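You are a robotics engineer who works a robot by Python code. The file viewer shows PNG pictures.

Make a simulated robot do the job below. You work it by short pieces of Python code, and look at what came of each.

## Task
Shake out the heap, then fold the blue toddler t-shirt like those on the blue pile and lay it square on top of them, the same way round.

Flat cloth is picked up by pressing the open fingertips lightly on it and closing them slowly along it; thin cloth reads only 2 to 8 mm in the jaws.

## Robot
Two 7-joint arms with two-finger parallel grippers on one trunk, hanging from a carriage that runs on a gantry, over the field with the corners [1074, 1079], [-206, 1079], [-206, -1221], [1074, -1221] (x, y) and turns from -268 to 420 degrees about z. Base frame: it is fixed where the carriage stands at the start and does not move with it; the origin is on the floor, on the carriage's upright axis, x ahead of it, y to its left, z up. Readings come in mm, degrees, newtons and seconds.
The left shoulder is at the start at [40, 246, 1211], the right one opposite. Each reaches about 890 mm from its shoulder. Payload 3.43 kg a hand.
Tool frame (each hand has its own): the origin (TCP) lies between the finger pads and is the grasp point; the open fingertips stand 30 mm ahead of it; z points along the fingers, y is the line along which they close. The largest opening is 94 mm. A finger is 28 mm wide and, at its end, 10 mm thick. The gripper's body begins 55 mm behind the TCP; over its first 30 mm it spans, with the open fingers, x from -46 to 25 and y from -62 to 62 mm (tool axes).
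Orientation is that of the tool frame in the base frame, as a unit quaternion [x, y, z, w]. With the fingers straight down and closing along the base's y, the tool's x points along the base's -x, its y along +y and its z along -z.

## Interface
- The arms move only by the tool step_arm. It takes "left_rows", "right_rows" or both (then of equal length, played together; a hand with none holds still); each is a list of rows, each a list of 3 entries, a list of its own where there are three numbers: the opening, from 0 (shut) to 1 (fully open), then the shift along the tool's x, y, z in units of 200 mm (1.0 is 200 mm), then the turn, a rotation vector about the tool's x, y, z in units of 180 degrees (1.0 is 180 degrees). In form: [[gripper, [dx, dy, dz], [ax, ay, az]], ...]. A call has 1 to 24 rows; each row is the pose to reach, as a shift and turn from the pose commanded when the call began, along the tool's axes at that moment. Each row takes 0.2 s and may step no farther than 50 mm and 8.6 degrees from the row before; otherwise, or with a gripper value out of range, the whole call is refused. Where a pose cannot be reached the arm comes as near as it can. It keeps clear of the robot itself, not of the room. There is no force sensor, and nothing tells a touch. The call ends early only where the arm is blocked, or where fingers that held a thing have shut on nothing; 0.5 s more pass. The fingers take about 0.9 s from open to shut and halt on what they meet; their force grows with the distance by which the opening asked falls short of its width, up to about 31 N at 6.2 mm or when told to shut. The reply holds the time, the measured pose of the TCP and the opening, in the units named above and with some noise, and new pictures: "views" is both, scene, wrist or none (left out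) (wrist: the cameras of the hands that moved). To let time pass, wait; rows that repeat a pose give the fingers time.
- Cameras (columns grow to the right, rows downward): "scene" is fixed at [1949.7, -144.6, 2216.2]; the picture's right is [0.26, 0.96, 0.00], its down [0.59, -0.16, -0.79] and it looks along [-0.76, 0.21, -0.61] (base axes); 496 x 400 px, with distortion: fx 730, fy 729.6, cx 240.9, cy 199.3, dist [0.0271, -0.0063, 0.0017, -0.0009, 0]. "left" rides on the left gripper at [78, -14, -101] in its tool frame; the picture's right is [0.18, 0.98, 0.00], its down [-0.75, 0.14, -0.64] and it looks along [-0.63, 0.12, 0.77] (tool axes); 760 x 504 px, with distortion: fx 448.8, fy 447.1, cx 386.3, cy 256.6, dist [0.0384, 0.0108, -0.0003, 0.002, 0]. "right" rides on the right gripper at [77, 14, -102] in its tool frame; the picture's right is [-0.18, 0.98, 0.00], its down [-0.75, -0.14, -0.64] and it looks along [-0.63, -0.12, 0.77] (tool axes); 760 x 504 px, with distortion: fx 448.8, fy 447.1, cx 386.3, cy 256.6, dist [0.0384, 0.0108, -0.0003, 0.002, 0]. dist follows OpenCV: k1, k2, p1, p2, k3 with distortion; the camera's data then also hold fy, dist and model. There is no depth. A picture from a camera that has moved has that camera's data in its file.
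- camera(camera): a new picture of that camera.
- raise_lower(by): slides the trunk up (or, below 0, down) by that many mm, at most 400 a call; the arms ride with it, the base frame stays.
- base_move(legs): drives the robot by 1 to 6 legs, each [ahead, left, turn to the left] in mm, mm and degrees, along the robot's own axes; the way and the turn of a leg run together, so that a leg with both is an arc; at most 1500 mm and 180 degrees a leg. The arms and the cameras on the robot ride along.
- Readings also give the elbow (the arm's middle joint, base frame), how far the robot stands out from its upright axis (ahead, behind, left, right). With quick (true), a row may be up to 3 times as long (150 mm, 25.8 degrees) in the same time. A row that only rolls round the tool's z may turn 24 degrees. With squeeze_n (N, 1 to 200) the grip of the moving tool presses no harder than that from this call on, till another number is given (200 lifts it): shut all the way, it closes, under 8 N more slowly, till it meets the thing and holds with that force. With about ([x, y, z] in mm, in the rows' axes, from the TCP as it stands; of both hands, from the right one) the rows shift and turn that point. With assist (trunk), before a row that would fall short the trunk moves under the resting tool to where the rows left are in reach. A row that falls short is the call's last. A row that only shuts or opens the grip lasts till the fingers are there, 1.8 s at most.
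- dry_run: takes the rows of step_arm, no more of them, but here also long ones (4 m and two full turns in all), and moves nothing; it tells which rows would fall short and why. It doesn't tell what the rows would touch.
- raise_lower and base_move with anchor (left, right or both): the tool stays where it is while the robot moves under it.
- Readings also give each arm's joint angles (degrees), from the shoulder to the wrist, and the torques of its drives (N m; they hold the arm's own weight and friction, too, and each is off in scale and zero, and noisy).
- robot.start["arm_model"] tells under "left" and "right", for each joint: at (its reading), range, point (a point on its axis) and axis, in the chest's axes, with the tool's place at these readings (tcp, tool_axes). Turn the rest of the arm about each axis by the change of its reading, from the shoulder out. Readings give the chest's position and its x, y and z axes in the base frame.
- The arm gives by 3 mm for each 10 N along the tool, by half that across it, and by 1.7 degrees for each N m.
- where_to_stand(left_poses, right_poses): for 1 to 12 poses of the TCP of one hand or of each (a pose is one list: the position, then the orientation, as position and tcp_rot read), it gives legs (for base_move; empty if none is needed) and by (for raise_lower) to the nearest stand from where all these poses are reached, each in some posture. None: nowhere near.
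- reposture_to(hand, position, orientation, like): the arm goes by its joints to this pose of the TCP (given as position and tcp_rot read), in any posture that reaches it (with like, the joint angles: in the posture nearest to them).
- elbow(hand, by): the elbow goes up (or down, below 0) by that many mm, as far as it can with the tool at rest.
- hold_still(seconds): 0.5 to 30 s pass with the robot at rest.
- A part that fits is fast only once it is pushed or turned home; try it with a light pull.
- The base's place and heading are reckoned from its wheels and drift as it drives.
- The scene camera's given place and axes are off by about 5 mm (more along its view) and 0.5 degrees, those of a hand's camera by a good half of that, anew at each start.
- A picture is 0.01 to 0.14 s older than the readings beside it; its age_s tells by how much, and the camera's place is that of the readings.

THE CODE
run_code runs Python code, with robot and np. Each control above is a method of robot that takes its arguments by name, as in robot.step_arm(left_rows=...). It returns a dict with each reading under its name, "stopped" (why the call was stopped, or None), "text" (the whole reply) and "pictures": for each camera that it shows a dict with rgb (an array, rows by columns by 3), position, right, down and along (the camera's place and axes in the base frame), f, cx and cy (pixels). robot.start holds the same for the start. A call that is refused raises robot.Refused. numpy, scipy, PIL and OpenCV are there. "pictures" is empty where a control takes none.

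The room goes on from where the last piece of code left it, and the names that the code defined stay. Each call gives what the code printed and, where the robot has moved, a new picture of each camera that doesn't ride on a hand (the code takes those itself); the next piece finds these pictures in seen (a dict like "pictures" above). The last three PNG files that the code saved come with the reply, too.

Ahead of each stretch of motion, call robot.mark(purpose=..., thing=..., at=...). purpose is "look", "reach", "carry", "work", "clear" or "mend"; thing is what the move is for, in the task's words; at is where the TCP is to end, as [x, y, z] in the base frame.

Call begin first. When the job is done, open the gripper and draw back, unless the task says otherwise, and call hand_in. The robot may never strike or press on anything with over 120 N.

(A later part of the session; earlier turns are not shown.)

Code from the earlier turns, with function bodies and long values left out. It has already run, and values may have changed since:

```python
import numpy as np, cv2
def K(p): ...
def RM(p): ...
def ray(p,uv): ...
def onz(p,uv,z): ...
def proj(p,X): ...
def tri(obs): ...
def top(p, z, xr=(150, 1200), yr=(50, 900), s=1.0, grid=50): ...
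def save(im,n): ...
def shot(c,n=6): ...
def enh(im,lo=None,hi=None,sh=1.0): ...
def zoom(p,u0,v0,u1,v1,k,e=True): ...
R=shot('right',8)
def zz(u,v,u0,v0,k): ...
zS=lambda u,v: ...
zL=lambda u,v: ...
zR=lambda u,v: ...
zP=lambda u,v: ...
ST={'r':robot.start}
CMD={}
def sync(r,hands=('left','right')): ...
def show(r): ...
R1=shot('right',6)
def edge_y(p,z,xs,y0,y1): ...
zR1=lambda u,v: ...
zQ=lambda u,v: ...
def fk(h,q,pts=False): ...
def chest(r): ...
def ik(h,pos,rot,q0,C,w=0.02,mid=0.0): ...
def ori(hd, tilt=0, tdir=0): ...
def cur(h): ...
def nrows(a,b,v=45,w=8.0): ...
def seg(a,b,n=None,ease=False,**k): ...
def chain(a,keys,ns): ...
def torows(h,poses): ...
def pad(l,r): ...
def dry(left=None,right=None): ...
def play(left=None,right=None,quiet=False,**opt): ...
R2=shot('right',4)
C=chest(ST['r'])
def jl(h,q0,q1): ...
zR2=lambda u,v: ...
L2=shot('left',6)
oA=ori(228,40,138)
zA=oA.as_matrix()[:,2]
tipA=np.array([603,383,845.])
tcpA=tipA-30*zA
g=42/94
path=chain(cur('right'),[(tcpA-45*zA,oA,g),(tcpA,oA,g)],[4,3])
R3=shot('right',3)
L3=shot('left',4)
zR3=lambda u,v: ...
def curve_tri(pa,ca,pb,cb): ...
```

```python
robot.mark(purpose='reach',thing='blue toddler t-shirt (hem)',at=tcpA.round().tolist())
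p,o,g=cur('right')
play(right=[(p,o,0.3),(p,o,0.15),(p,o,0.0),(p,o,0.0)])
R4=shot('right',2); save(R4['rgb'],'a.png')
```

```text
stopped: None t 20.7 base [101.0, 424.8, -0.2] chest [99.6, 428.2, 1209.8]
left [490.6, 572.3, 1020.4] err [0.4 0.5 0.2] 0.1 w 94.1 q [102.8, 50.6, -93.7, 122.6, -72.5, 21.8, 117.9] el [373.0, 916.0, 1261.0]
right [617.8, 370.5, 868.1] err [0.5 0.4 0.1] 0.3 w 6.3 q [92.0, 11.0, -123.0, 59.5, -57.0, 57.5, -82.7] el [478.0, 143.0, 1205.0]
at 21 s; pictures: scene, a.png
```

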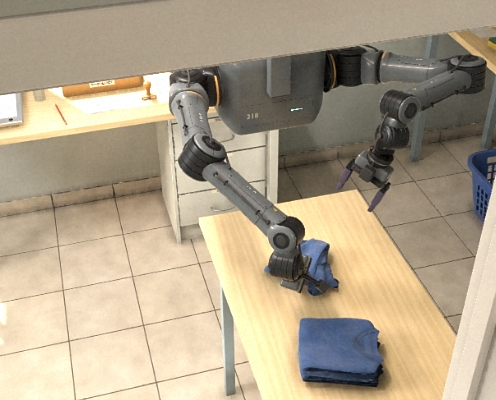

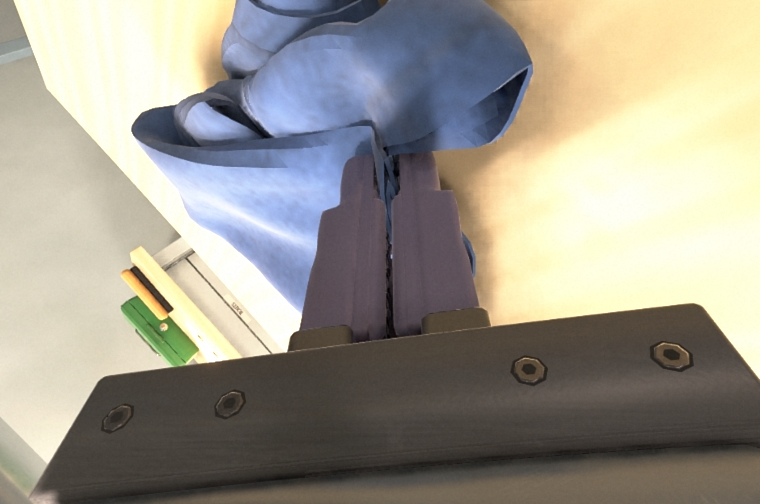

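```python
k1=(np.array([585,375,1010.]),ori(200,12,138),0.0); k2=(np.array([545,385,1320.]),ori(125),0.0)
pr=chain(cur('right'),[k1,k2],[7,11])
oL=ori(-55,85,-55); kL=(np.array([390,610,1190.]),oL,0.75)
pl=seg(cur('left'),kL,18)
dry(pl,pr)
print(ik('left',kL[0],oL,ST['r']['left_joint angles'],C))
for hd,pos in [(-70,(440,660,1190)),(-60,(400,640,1190)),(-80,(490,680,1190))]:
    q,e=ik('left',pos,ori(hd,85,hd),ST['r']['left_joint angles'],C); print(hd,q,e,fk('left',q,True)[2][3]+C[0])
```

```text
left hand would fall short: row 8, 9, 10, 11, 12, 13, 14, 15, 16, 17, 18 (row 8: joint 4, 5 at its end (1 is at the shoulder); short by 12.0 mm and 4.0 degrees; the last pose is in reach with the trunk moved by -250.0 mm; with assist the robot looks for a place from which the rows are in reach)
(array([ 169. ,  129.4, -137.8,  143. ,  -54. ,   27.8,   83. ]), np.float64(93.18991576221808))
-70 [ 113.1  111.  -105.7  142.1  -16.6   37.6   85.8] 0.010128956958026299 [  57.1 1001.5 1165.9]
-60 [ 169.   132.8 -131.9  143.   -59.9   33.    82.2] 57.2242651423036 [119.4 938.8 997.1]
-80 [ 105.3   97.6 -102.4  126.5  -11.3   50.6   84. ] 0.009294166277157376 [ 127.4 1014.3 1200.1]
at 21 s; pictures: scene
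```

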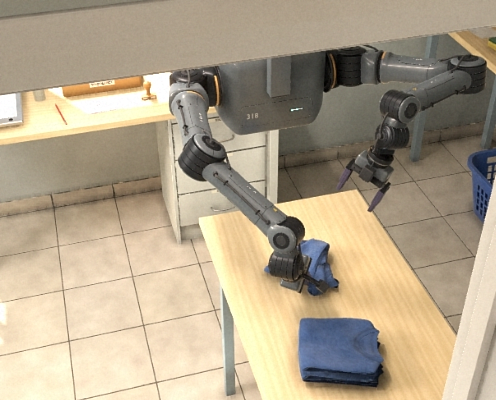

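```python
k1=(np.array([585,375,1010.]),ori(200,12,138),0.0); k2=(np.array([560,370,1320.]),ori(100),0.0)
pr=chain(cur('right'),[k1,k2],[7,13])
oL=ori(-88,80,-88); kL=(np.array([555,630,1160.]),oL,0.75)
pl=seg(cur('left'),kL,20)
print(ik('left',kL[0],oL,ST['r']['left_joint angles'],C))
t=dry(pl,pr)
if 'every row' in t:
    robot.mark(purpose='work',thing='blue toddler t-shirt (lift to shake out)',at=k2[0].tolist())
    play(pl,pr)
    S5=shot('scene',6); L5=shot('left',4); R5=shot('right',2)
    save(zoom(S5,180,20,440,320,4,False),'a.png'); save(L5['rgb'],'b.png'); save(R5['rgb'],'c.png')
```

```text
(array([ 90.7,  78.3, -90. , 113.9, -16.2,  51.4,  77.8]), np.float64(0.008527602238939887))
every row is in reach
stopped: None t 25.6 base [101.0, 424.8, -0.2] chest [99.6, 428.2, 1210.4]
left [555.0, 630.2, 1160.2] err [0.  0.2 0.2] 0.2 w 69.6 q [89.1, 78.4, -88.3, 113.9, -16.6, 51.4, 77.5] el [239.0, 1000.0, 1210.0]
right [560.0, 370.6, 1320.2] err [0.  0.6 0.2] 0.2 w 4.9 q [158.6, -2.6, -136.0, 76.4, -73.8, 76.6, 49.1] el [284.0, 219.0, 1516.0]
at 26 s; pictures: scene, a.png, b.png, c.png
```

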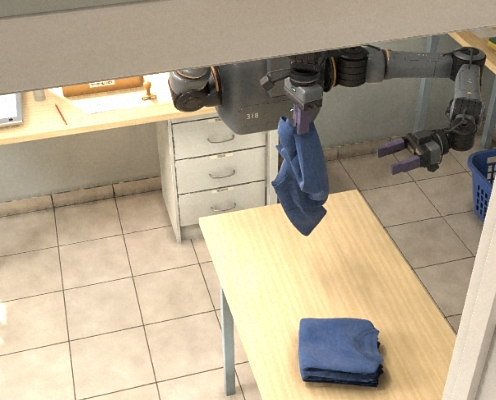

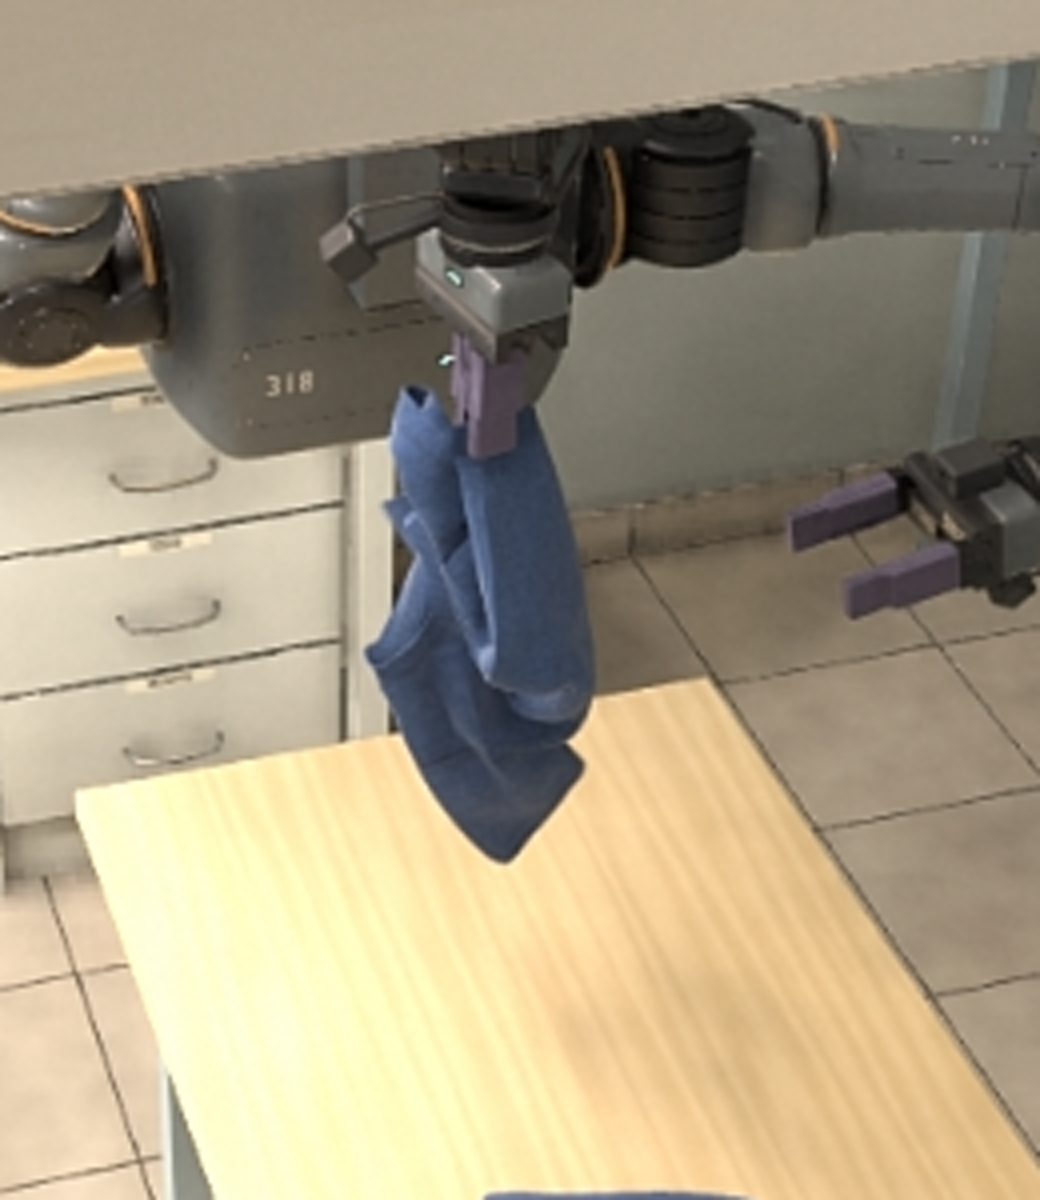

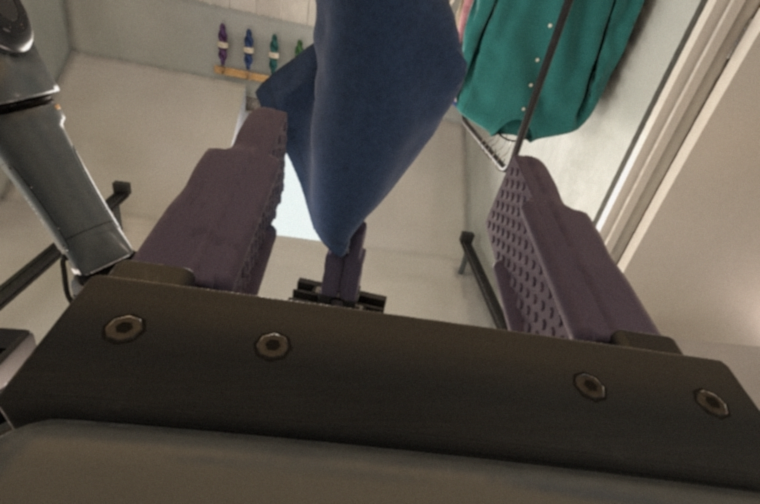

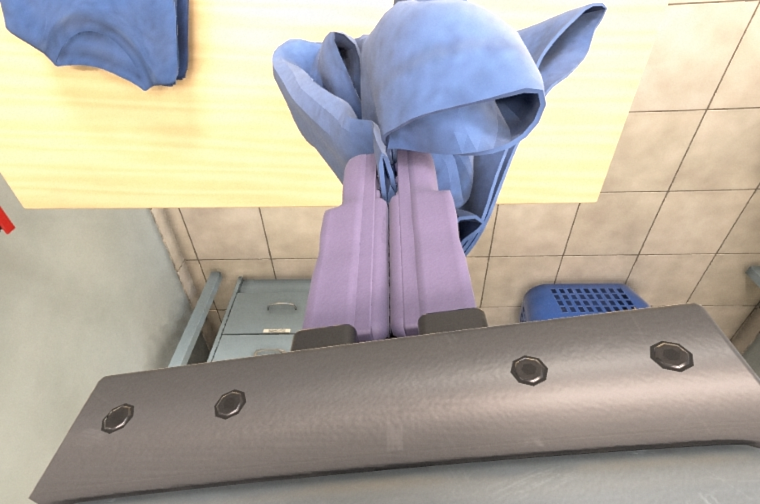

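```python
save(zoom(R5,260,0,620,270,4),'a.png')
save(zoom(L5,230,0,490,280,4),'b.png')
save(zoom(S5,260,105,345,245,9),'c.png')
```

```text
at 26 s; pictures: a.png, b.png, c.png
```

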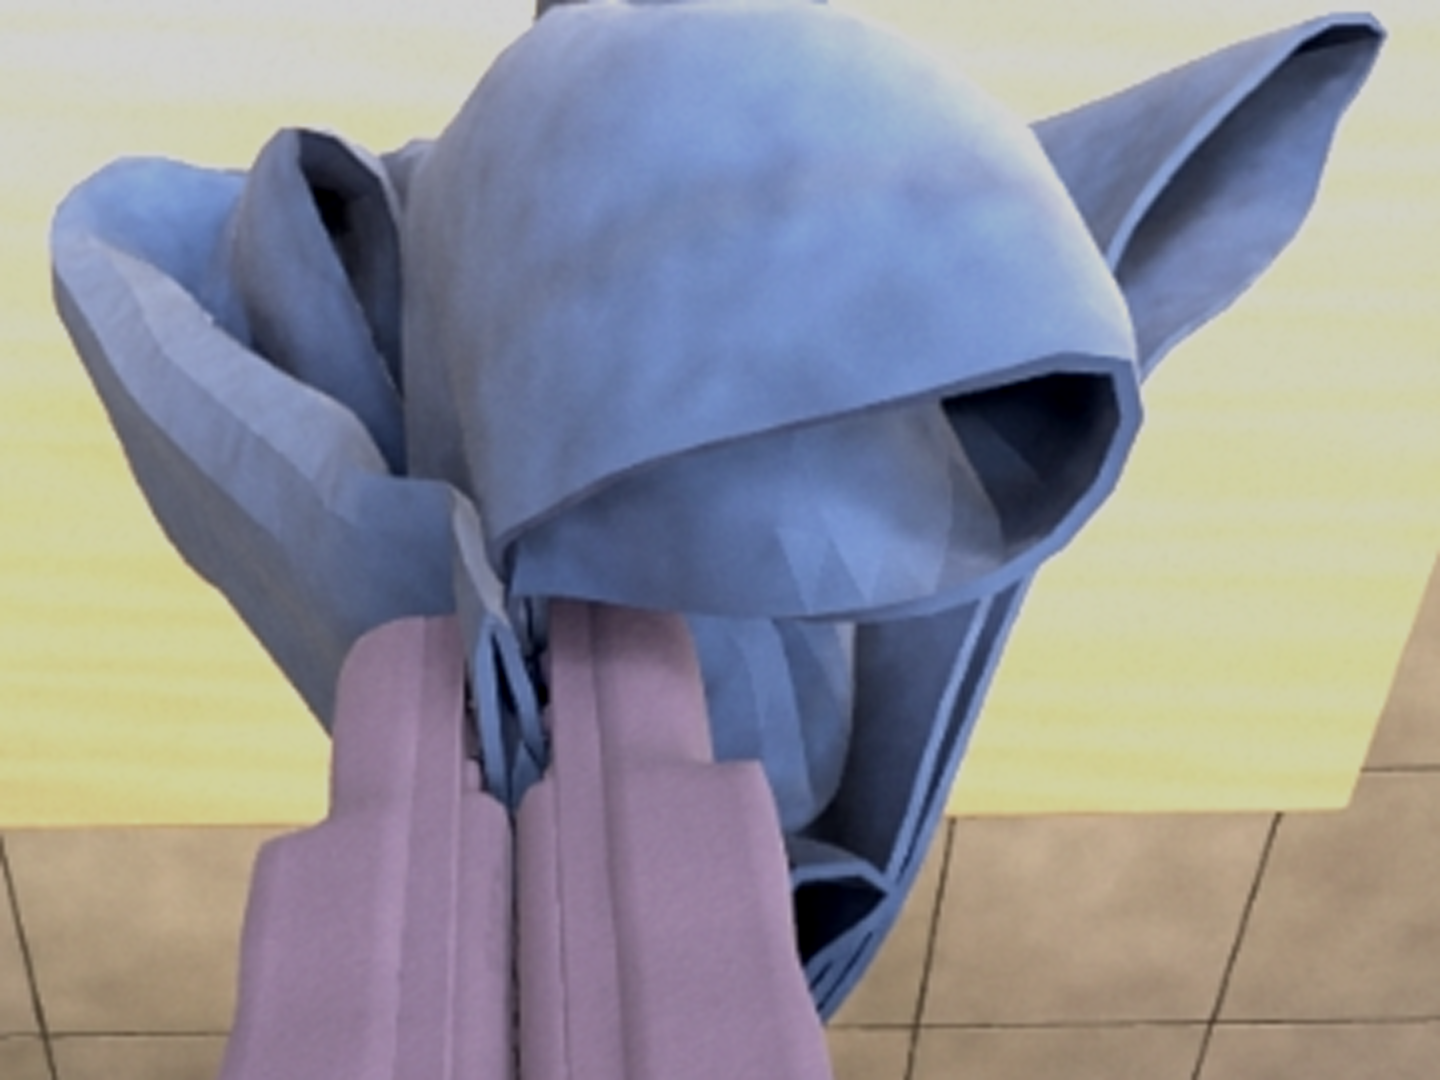

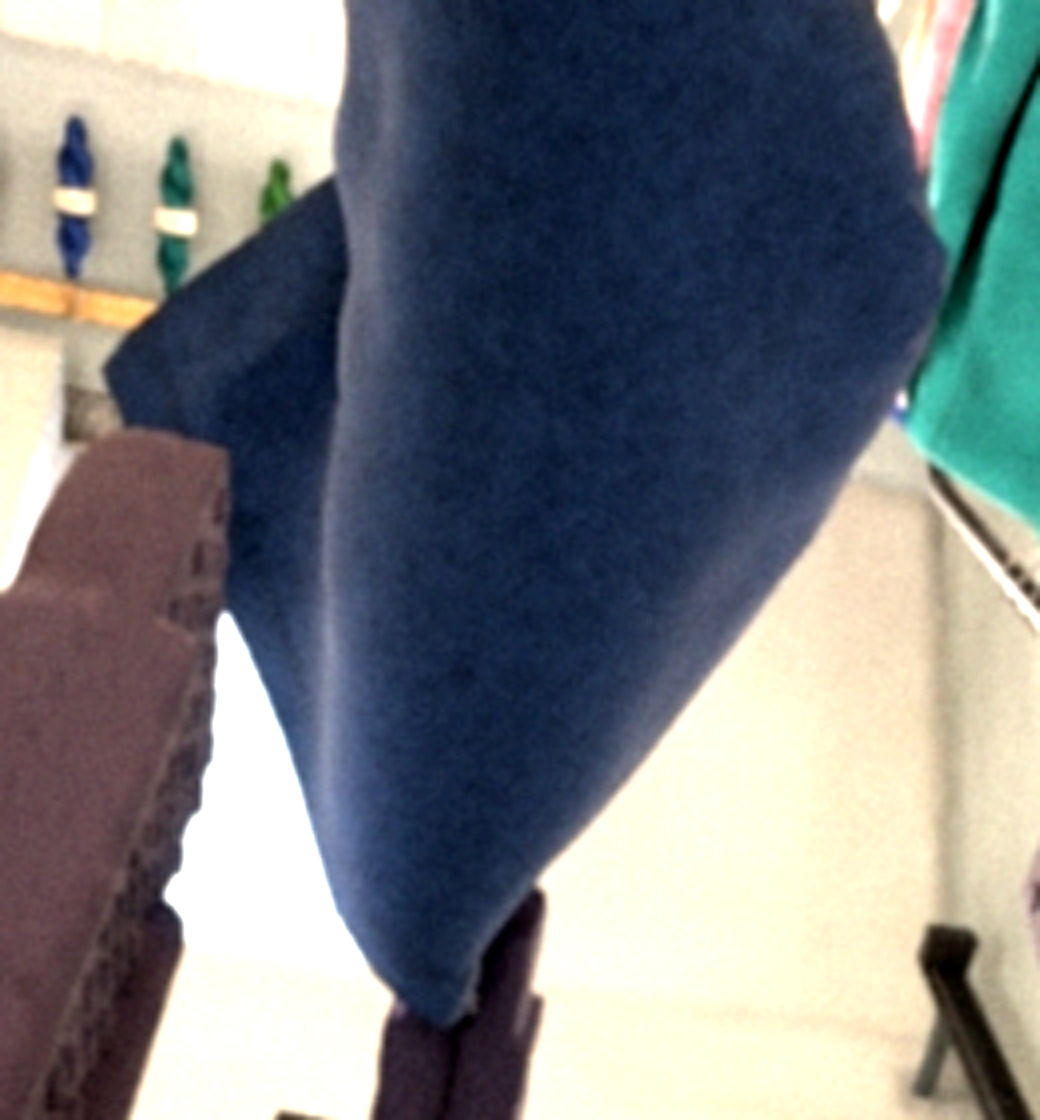

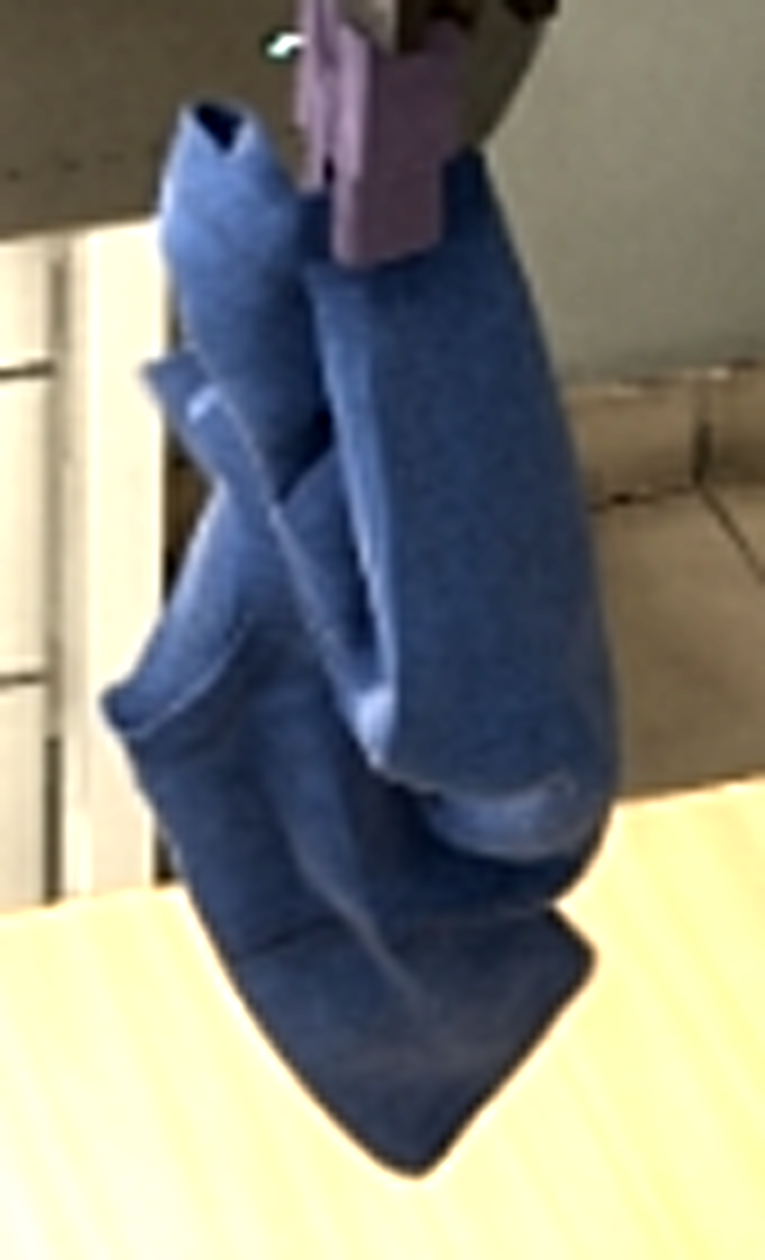

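```python
a=lambda u,v: zz(u,v,260,0,4); b=lambda u,v: zz(u,v,230,0,4); c=lambda u,v: zz(u,v,260,105,9)
print('B',tri([(R5,a(1383,25)),(L5,b(105,372))]),tri([(R5,a(1383,25)),(S5,c(143,368))]),tri([(S5,c(143,368)),(L5,b(105,372))]))
print('hem'); curve_tri(R5,[a(1335,125),a(1300,230),a(1230,305),a(1145,385),a(1020,600),a(900,890)],L5,[b(*x) for x in [(105,372),(130,430),(228,612),(280,740),(340,910),(400,1000)]])
print('seam'); curve_tri(R5,[a(1300,22),a(1200,55),a(1035,125)],L5,[b(*x) for x in [(105,365),(170,290),(335,175),(450,90)]])
print('low',tri([(S5,c(415,1175)),(dict(S5,position=np.array([560,370,2000.])),(240.9,199.3))])[0] if False else '')
d=ray(S5,[c(415,1175)])[0]; print([S5['position']+d*(x-S5['position'][0])/d[0] for x in (540,580)])
print(proj(S5,[[560,370.6,1290]]), c(385,260))
```

```text
B (array([ 465. ,  338.1, 1190.2]), [np.float64(4.011443943924462), np.float64(4.011443943924214)]) (array([ 453.7,  349.3, 1170.3]), [np.float64(6.010530599215543), np.float64(6.010530599215559)]) (array([ 471.6,  349.8, 1184.2]), [np.float64(1.7121121601839058), np.float64(1.7121121601840998)])
hem
[ 466.5  348.5 1188. ] 4.3 0
[ 467.5  360.1 1186.1] 5.4 0
[ 470.7  370.4 1183. ] 3.7 0
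[ 475.1  382.8 1179.1] 1.2 0
[ 482.2  418.5 1170.8] 0.0 0
[ 491.   480.4 1158.2] 1.7 0
seam
[ 468.8  339.5 1186.6] 0.1 0
[ 475.9  344.6 1177.2] 0.1 19
[ 489.8  355.6 1161.4] 0.0 48
low 
[array([540. , 422.2, 921.1]), array([580. , 406.1, 957.9])]
[[296.3 126.2]] (302.3333333333333, 133.44444444444446)
at 26 s; pictures: none, as the robot has not moved
```

```python
k=(np.array([570,370,1320.]),ori(-12),0.0)
pr=seg(cur('right'),k,16)
oL=ori(-70,65,-70); zL_=oL.as_matrix()[:,2]
Bp=np.array([576,468,1188.]); kL=(Bp-zL_*115,oL,0.7)
pl=seg(cur('left'),kL,16); print(kL[0])
print(ik('left',kL[0],oL,ST['r']['left_joint angles'],C),ik('left',Bp,oL,ST['r']['left_joint angles'],C))
t=dry(pl,pr)
if 'every row' in t:
    robot.mark(purpose='reach',thing='blue toddler t-shirt (free hem corner)',at=kL[0].round().tolist())
    play(pl,pr)
    S6=shot('scene',6); L6=shot('left',4); R6=shot('right',2)
    save(zoom(S6,250,60,420,250,6),'a.png'); save(L6['rgb'],'b.png'); save(R6['rgb'],'c.png')
```

```text
[ 540.4  565.9 1236.6]
(array([106. ,  73.3, -80.2, 127.4, -37.5,  24. , 100.3]), np.float64(0.006332445808807585)) (array([101.7,  56.5, -86.5, 123.2, -31.5,   8.8,  99.9]), np.float64(0.0077785819695718435))
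every row is in reach
stopped: None t 29.9 base [101.0, 424.8, -0.2] chest [99.6, 428.1, 1211.0]
left [540.3, 566.5, 1236.3] err [-0.1  0.6 -0.3] 0.2 w 66.8 q [104.4, 73.3, -78.3, 127.4, -38.3, 23.9, 100.1] el [261.0, 990.0, 1249.0]
right [570.0, 370.2, 1320.1] err [0.  0.2 0.1] 0.2 w 4.9 q [156.6, -4.4, -136.9, 72.4, -78.4, 77.1, 155.5] el [294.0, 229.0, 1510.0]
at 31 s; pictures: scene, a.png, b.png, c.png
```

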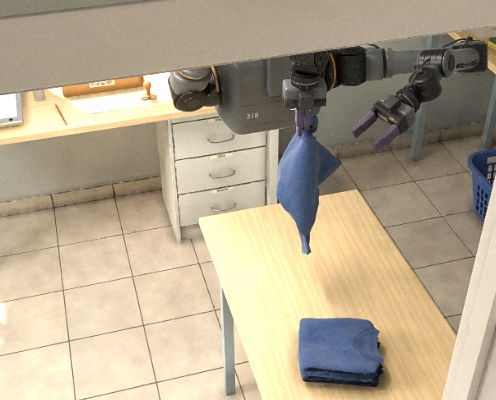

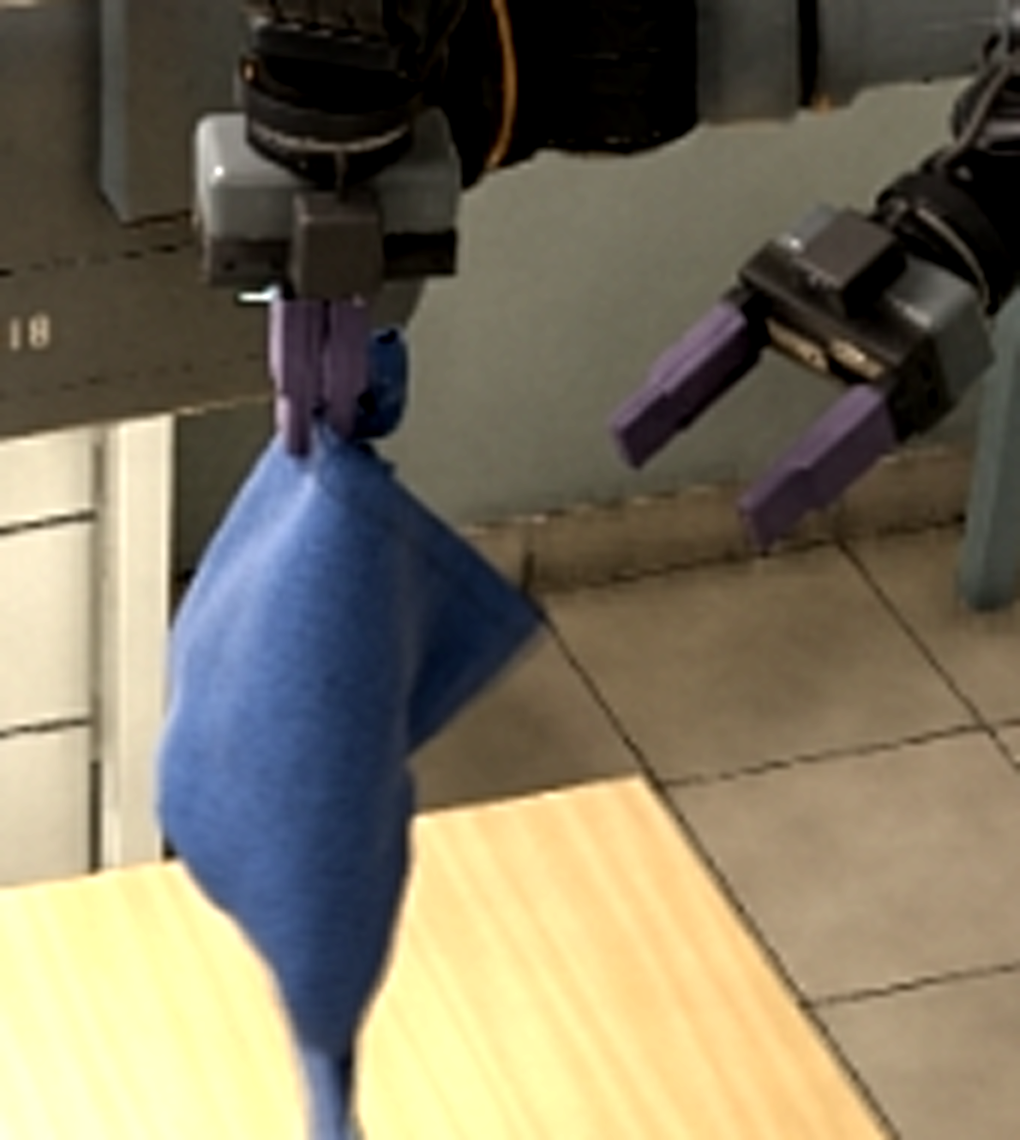

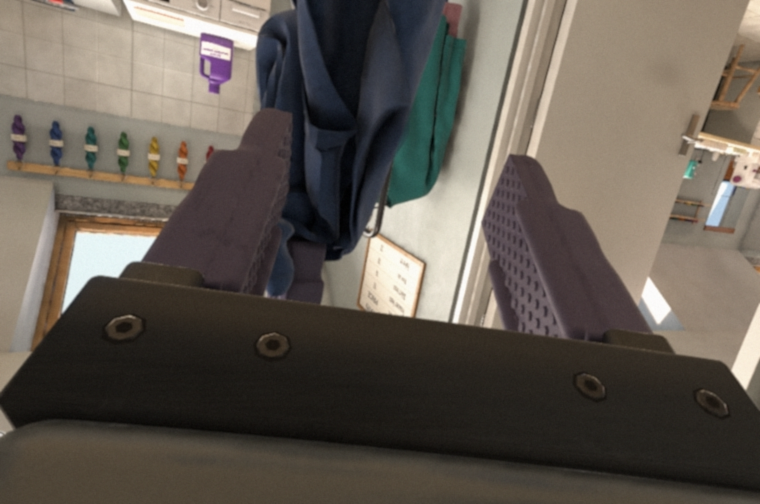

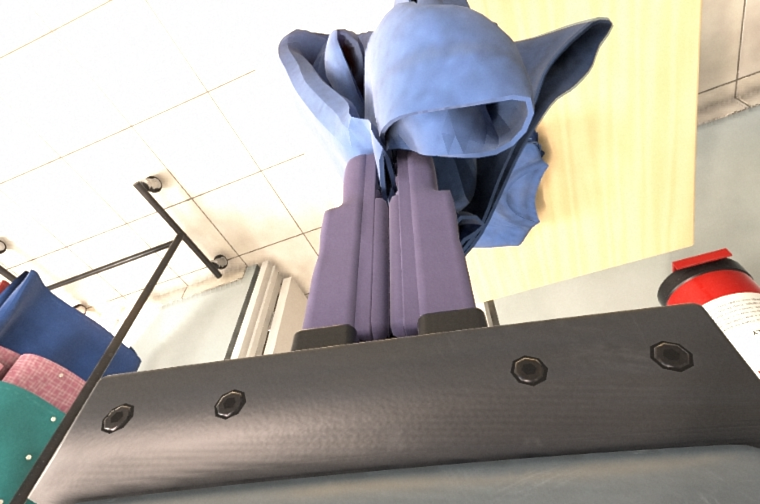

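```python
X,e=tri([(R6,(611,20)),(S6,zz(545,618,250,60,6))]); print(X,e,proj(L6,X))
save(zoom(L6,240,0,460,310,4),'a.png')
print(tri([(R6,(611,20)),(L6,(330,128))]))
```

```text
[ 586.7  480.  1181.9] [np.float64(1.563552850512045), np.float64(1.5635528505117173)] [[418.3  86.1]]
(array([ 563.2,  463.9, 1211.9]), [np.float64(11.504896675218033), np.float64(11.504896675217916)])
at 31 s; pictures: a.png
```

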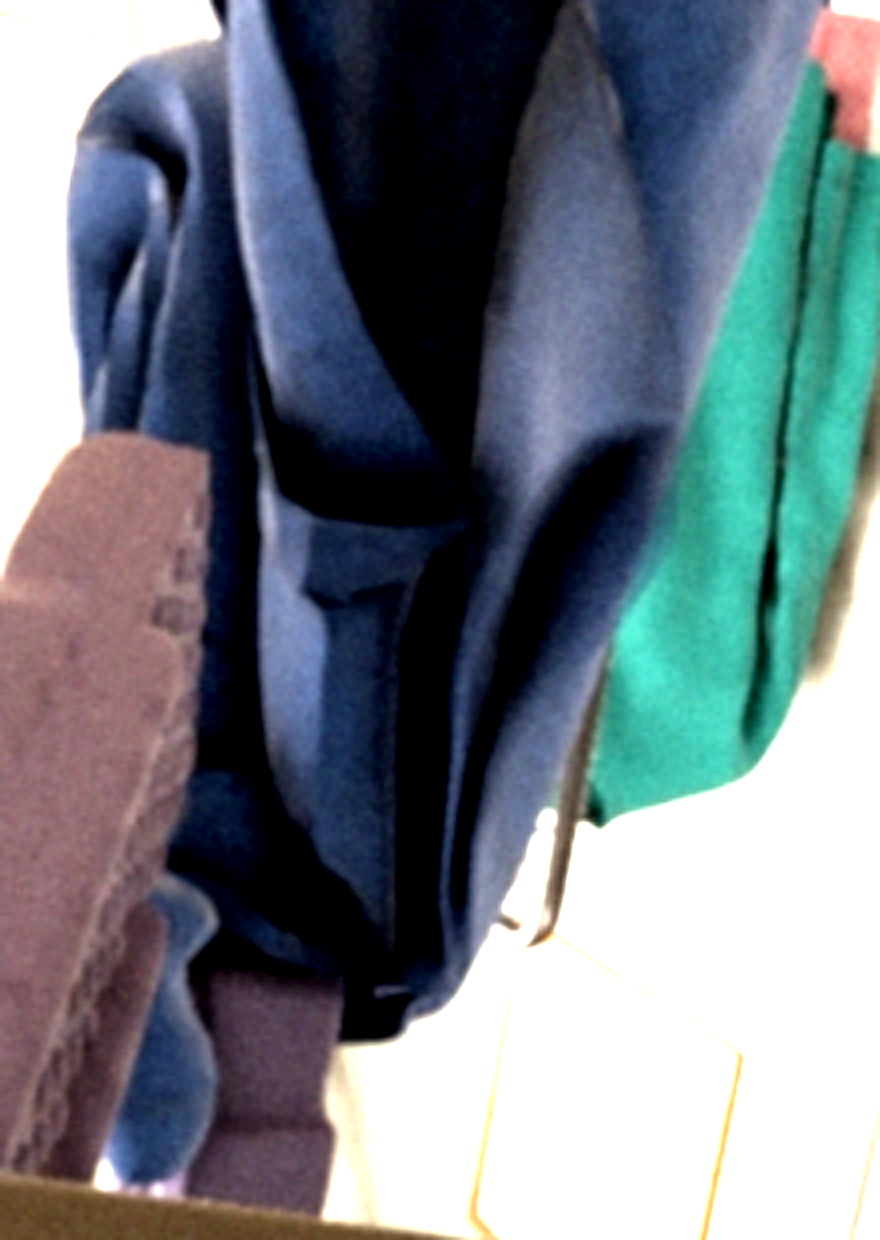

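```python
b=lambda u,v: zz(u,v,240,0,4)
print(tri([(R6,(611,21)),(L6,b(665,420))]),tri([(R6,(611,21)),(L6,b(665,420)),(S6,zz(545,618,250,60,6))]))
print('hem a'); curve_tri(R6,[(590,24),(570,42),(550,65),(537,92),(520,150),(490,210)],L6,[b(*x) for x in [(665,420),(600,440),(540,520),(480,640),(450,800),(445,930)]])
print('hem b'); curve_tri(R6,[(600,42),(590,68),(570,85),(548,108),(520,160),(490,220)],L6,[b(*x) for x in [(675,425),(650,530),(600,620),(520,730),(480,830),(460,930)]])
print('seam'); curve_tri(R6,[(590,20),(560,30),(520,42)],L6,[b(*x) for x in [(665,420),(650,300),(600,150),(570,0)]])
```

```text
(array([ 583.8,  475.8, 1190.5]), [np.float64(0.3203592297535633), np.float64(0.3203592297536324)]) (array([ 586. ,  477.9, 1187.1]), [np.float64(1.5994402678738688), np.float64(4.465110645090696), np.float64(4.997639472253083)])
hem a
[ 577.2  463.8 1200.9] 0.0 67
[ 582.8  456.  1196.9] 0.0 54
[ 578.8  440.9 1222.6] 0.0 123
[ 582.   431.8 1235.7] 0.0 144
[ 589.2  417.4 1263. ] 0.0 190
[ 600.1  399.  1274. ] 3.3 199
hem b
[ 588.6  468.8 1195.8] 0.0 17
[ 581.   452.5 1235. ] 0.0 130
[ 584.6  444.5 1235.1] 0.0 128
[ 588.2  434.  1240.3] 0.0 138
[ 592.8  416.5 1264. ] 0.0 190
[ 603.9  397.7 1274.5] 3.8 199
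seam
[ 583.1  470.1 1179.8] 0.1 31
[ 584.9  458.4 1171.1] 0.0 51
[ 586.9  440.9 1159. ] 0.0 73
at 31 s; pictures: none, as the robot has not moved
```

```python
oL=ori(-85,55,-85); z=oL.as_matrix()[:,2]; tip=np.array([586,442,1183.]); tcp=tip-30*z
pl=chain(cur('left'),[(tcp-55*z,oL,0.5),(tcp,oL,0.5)],[3,3])
t=dry(pl)
if 'every row' in t:
    robot.mark(purpose='reach',thing='blue toddler t-shirt (free hem corner)',at=tcp.round().tolist())
    play(pl)
    L7=shot('left',3); R7=shot('right',2); save(enh(L7['rgb']),'a.png'); save(R7['rgb'],'b.png')
```

```text
every row is in reach
stopped: None t 33.1 base [101.0, 424.7, -0.2] chest [99.6, 428.0, 1211.0]
left [583.9, 466.7, 1199.9] err [ 0.   0.2 -0.3] 0.1 w 47.2 q [105.1, 48.3, -84.2, 109.7, -44.8, 28.8, 88.9] el [379.0, 907.0, 1279.0]
right [569.9, 370.0, 1319.9] err [-0.1  0.  -0.1] 0.3 w 4.9 q [156.6, -4.5, -137.0, 72.4, -78.4, 77.1, 155.3] el [294.0, 230.0, 1510.0]
at 34 s; pictures: scene, a.png, b.png
```

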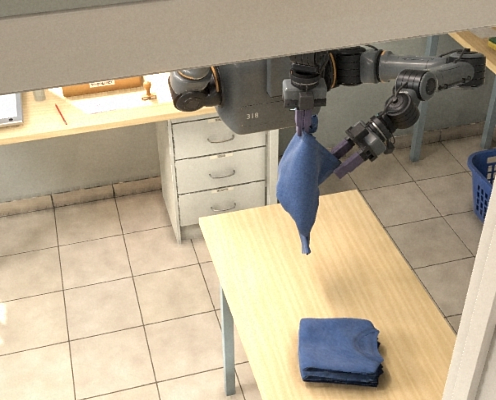

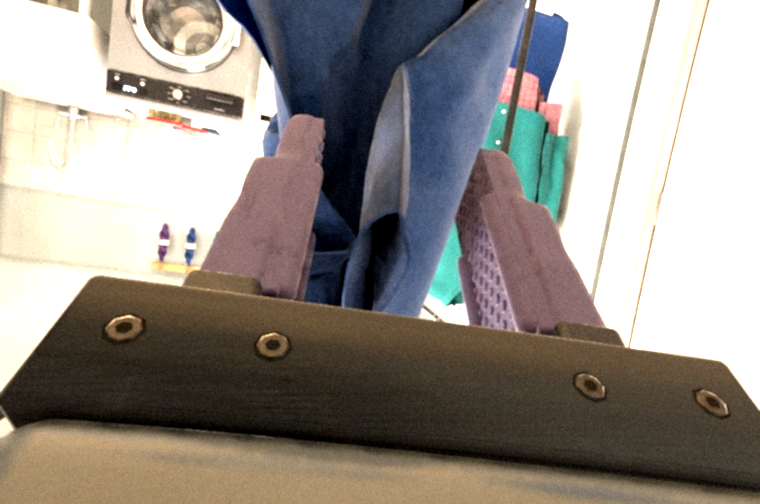

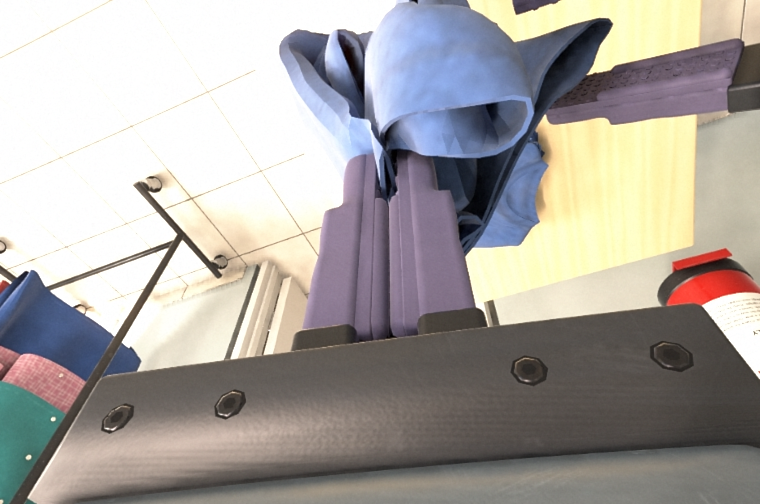

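```python
p,o,g=cur('left')
play(left=[(p,o,0.25),(p,o,0.0),(p,o,0.0)])
assert 1.5<ST['r']['left_gripper_width']<9 or True
k1=(np.array([575,545,1325.]),ori(-90,5,-90),0.0); k2=(np.array([560,520,1385.]),ori(-90,-10,-90),0.0)
pl=chain(cur('left'),[k1,k2,k2],[7,6,12])
p,o,g=cur('right')
oR=ori(85,70,85)
pr=[(p,o,0.0)]*6+[(p,o,0.6)]*3+chain((p,o,0.6),[(np.array([570,270,1320.]),ori(25,15,85),0.7),(np.array([550,240,1150.]),oR,0.7)],[5,11])
dry(pl,pr)
print(ik('right',(550,240,1150),oR,[105,50,-84,110,-45,29,89],C))
```

```text
stopped: None t 35.0 base [101.0, 424.8, -0.2] chest [99.6, 428.2, 1211.0]
left [583.7, 467.3, 1200.1] err [-0.2  0.8 -0.1] 0.1 w 6.3 q [105.1, 48.4, -84.2, 109.8, -44.7, 28.8, 88.9] el [378.0, 907.0, 1279.0]
right [569.9, 370.1, 1319.8] err [-0.1  0.1 -0.2] 0.3 w 4.9 q [156.6, -4.4, -137.0, 72.4, -78.4, 77.1, 155.3] el [294.0, 230.0, 1510.0]
left hand would fall short: row 8, 9, 10, 11, 12, 13, 14, 15, 16, 17, 18, 19, 20, 21, 22, 23, 24 (row 8: the arm would meet the other arm; short by 4.0 mm and 1.0 degrees; no clear posture reaches the last pose from here; it does with the tool turned by [0.0, -30.0, -5.0] degrees about the base axes; with assist the robot looks for a place from which the rows are in reach)
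(array([ 94.6,  77.3, -88.3, 117.7, -29.1,  43.1,  75.9]), np.float64(0.0041467451159650295))
at 35 s; pictures: scene
```

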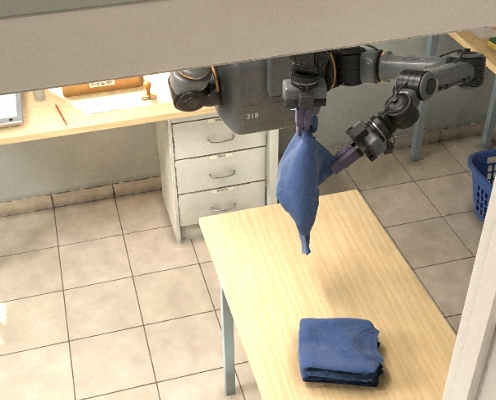

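```python
k1=(np.array([575,545,1325.]),ori(-90,20,-90),0.0); k2=(np.array([560,530,1385.]),ori(-90,0,-90),0.0)
pl=chain(cur('left'),[k1,k1,k2,k2],[6,3,7,8])
p,o,g=cur('right')
pr=[(p,o,0.0)]*6+[(p,o,0.6)]*3+chain((p,o,0.6),[(np.array([570,270,1320.]),ori(20,20,85),0.7),(np.array([550,250,1150.]),oR,0.7)],[5,10])
t=dry(pl,pr)
if 'every row' in t:
    robot.mark(purpose='work',thing='blue toddler t-shirt (hang it from a hem corner)',at=k2[0].tolist())
    play(pl,pr)
    S8=shot('scene',6); L8=shot('left',4); R8=shot('right',2)
    save(zoom(S8,200,40,440,280,5,False),'a.png'); save(L8['rgb'],'b.png'); save(R8['rgb'],'c.png')
```

```text
left hand would fall short: row 15, 16, 17, 18, 19, 20, 21, 22, 23, 24 (row 15: joint 3 at its end (1 is at the shoulder); short by 9.0 mm and 3.0 degrees; the last pose is in reach with the trunk moved by 50.0 mm; with assist the robot looks for a place from which the rows are in reach)
at 39 s; pictures: scene
```

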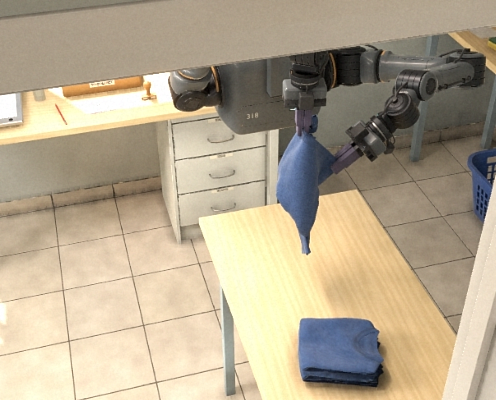

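```python
def trunk(by,**k):
    r=robot.raise_lower(by=by,**k); ST['r']=r
    for h in ('left','right'):
        if k.get('anchor') not in (h,'both'): CMD[h][0]=CMD[h][0]+np.array([0,0,by])
    show(r); return r
robot.mark(purpose='work',thing='blue toddler t-shirt (hang it from a hem corner)',at=[560,520,1410])
trunk(90); C=chest(ST['r'])
k1=(np.array([575,545,1400.]),ori(-90,20,-90),0.0); k2=(np.array([560,520,1410.]),ori(-90,0,-90),0.0)
pl=chain(cur('left'),[k1,k1,k2,k2],[6,3,7,8])
p,o,g=cur('right')
pr=[(p,o,0.0)]*6+[(p,o,0.6)]*3+chain((p,o,0.6),[(np.array([570,270,1390.]),ori(20,20,85),0.7),(np.array([550,250,1180.]),oR,0.7)],[5,10])
t=dry(pl,pr)
if 'every row' in t:
    play(pl,pr)
    S8=shot('scene',6); L8=shot('left',4); R8=shot('right',2)
    save(zoom(S8,200,40,440,280,5,False),'a.png'); save(L8['rgb'],'b.png'); save(R8['rgb'],'c.png')
```

```text
stopped: None t 40.5 base [101.0, 424.8, -0.2] chest [99.6, 428.2, 1300.0]
left [583.9, 466.9, 1289.6] err [ 0.   0.4 -0.6] 0.3 w 6.3 q [105.8, 48.4, -85.0, 109.8, -44.1, 28.9, 89.3] el [378.0, 907.0, 1370.0]
right [570.0, 370.5, 1409.5] err [ 0.   0.5 -0.5] 0.1 w 4.9 q [157.1, -4.5, -137.6, 73.0, -76.2, 77.6, 157.4] el [291.0, 229.0, 1601.0]
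every row is in reach
stopped: None t 46.5 base [101.0, 424.8, -0.2] chest [99.6, 428.1, 1300.1]
left [559.9, 520.1, 1410.2] err [-0.1  0.1  0.2] 0.2 w 5.9 q [159.0, 1.6, -136.5, 79.1, -76.7, 74.3, 55.1] el [282.0, 662.0, 1609.0]
right [550.4, 250.4, 1180.0] err [0.4 0.4 0. ] 0.3 w 65.8 q [113.3, 74.3, -121.7, 118.0, -14.4, 40.1, 73.6] el [254.0, -137.0, 1331.0]
at 48 s; pictures: scene, a.png, b.png, c.png
```

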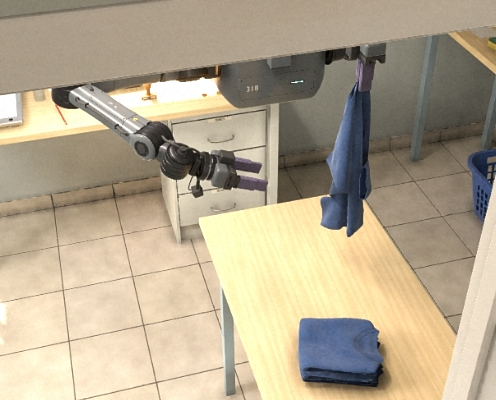

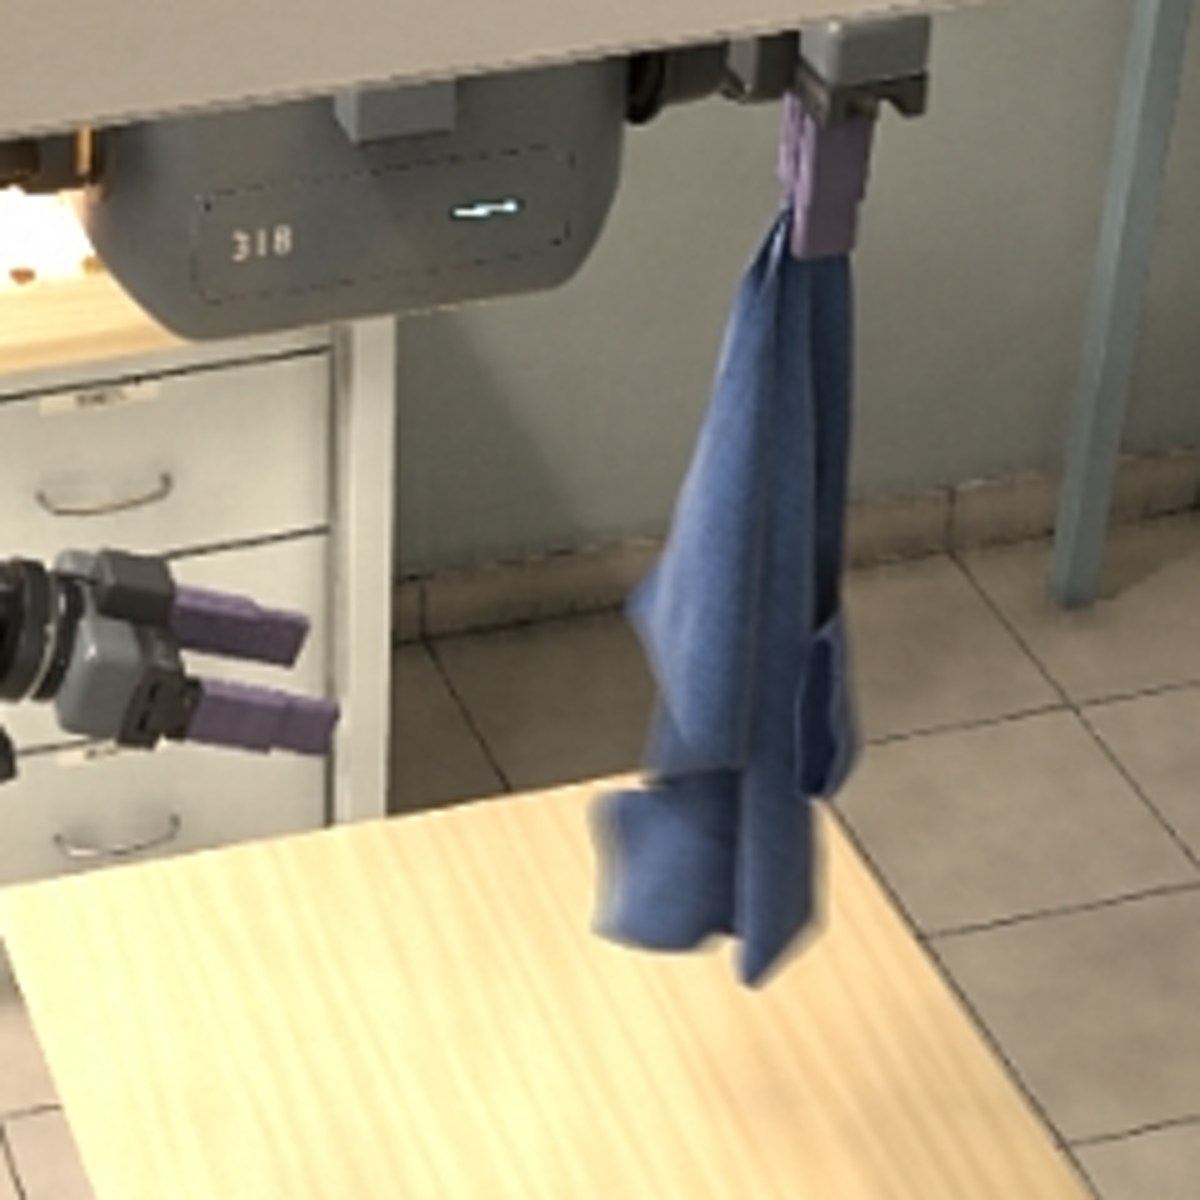

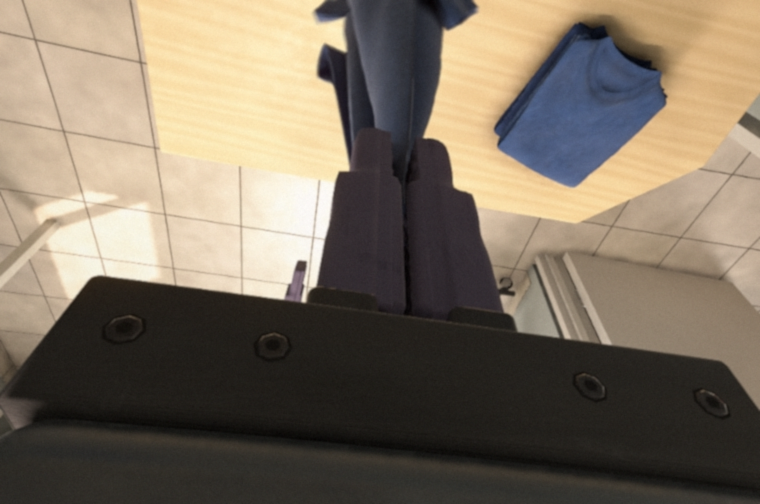

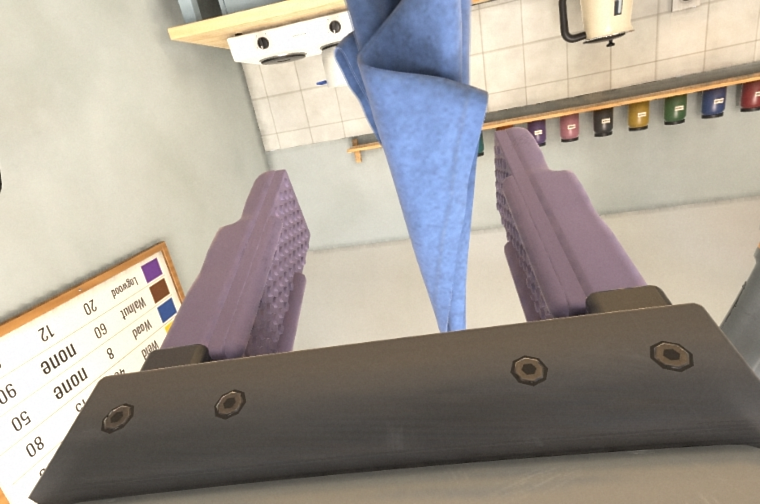

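```python
for i in range(3):
    a=robot.camera(camera='right'); b=robot.camera(camera='right')
    print(np.abs(a['pictures']['right']['rgb'].astype(int)-b['pictures']['right']['rgb']).mean(), a['text'])
S8=shot('scene',4); L8=shot('left',3); R8=shot('right',2)
save(zoom(R8,320,0,520,340,4),'a.png'); save(zoom(L8,290,0,490,190,6),'b.png'); save(zoom(S8,305,80,385,245,8),'c.png')
```

```text
13.883706662489557 taken
17.590741610971875 taken
5.282078460038987 taken
at 49 s; pictures: a.png, b.png, c.png
```

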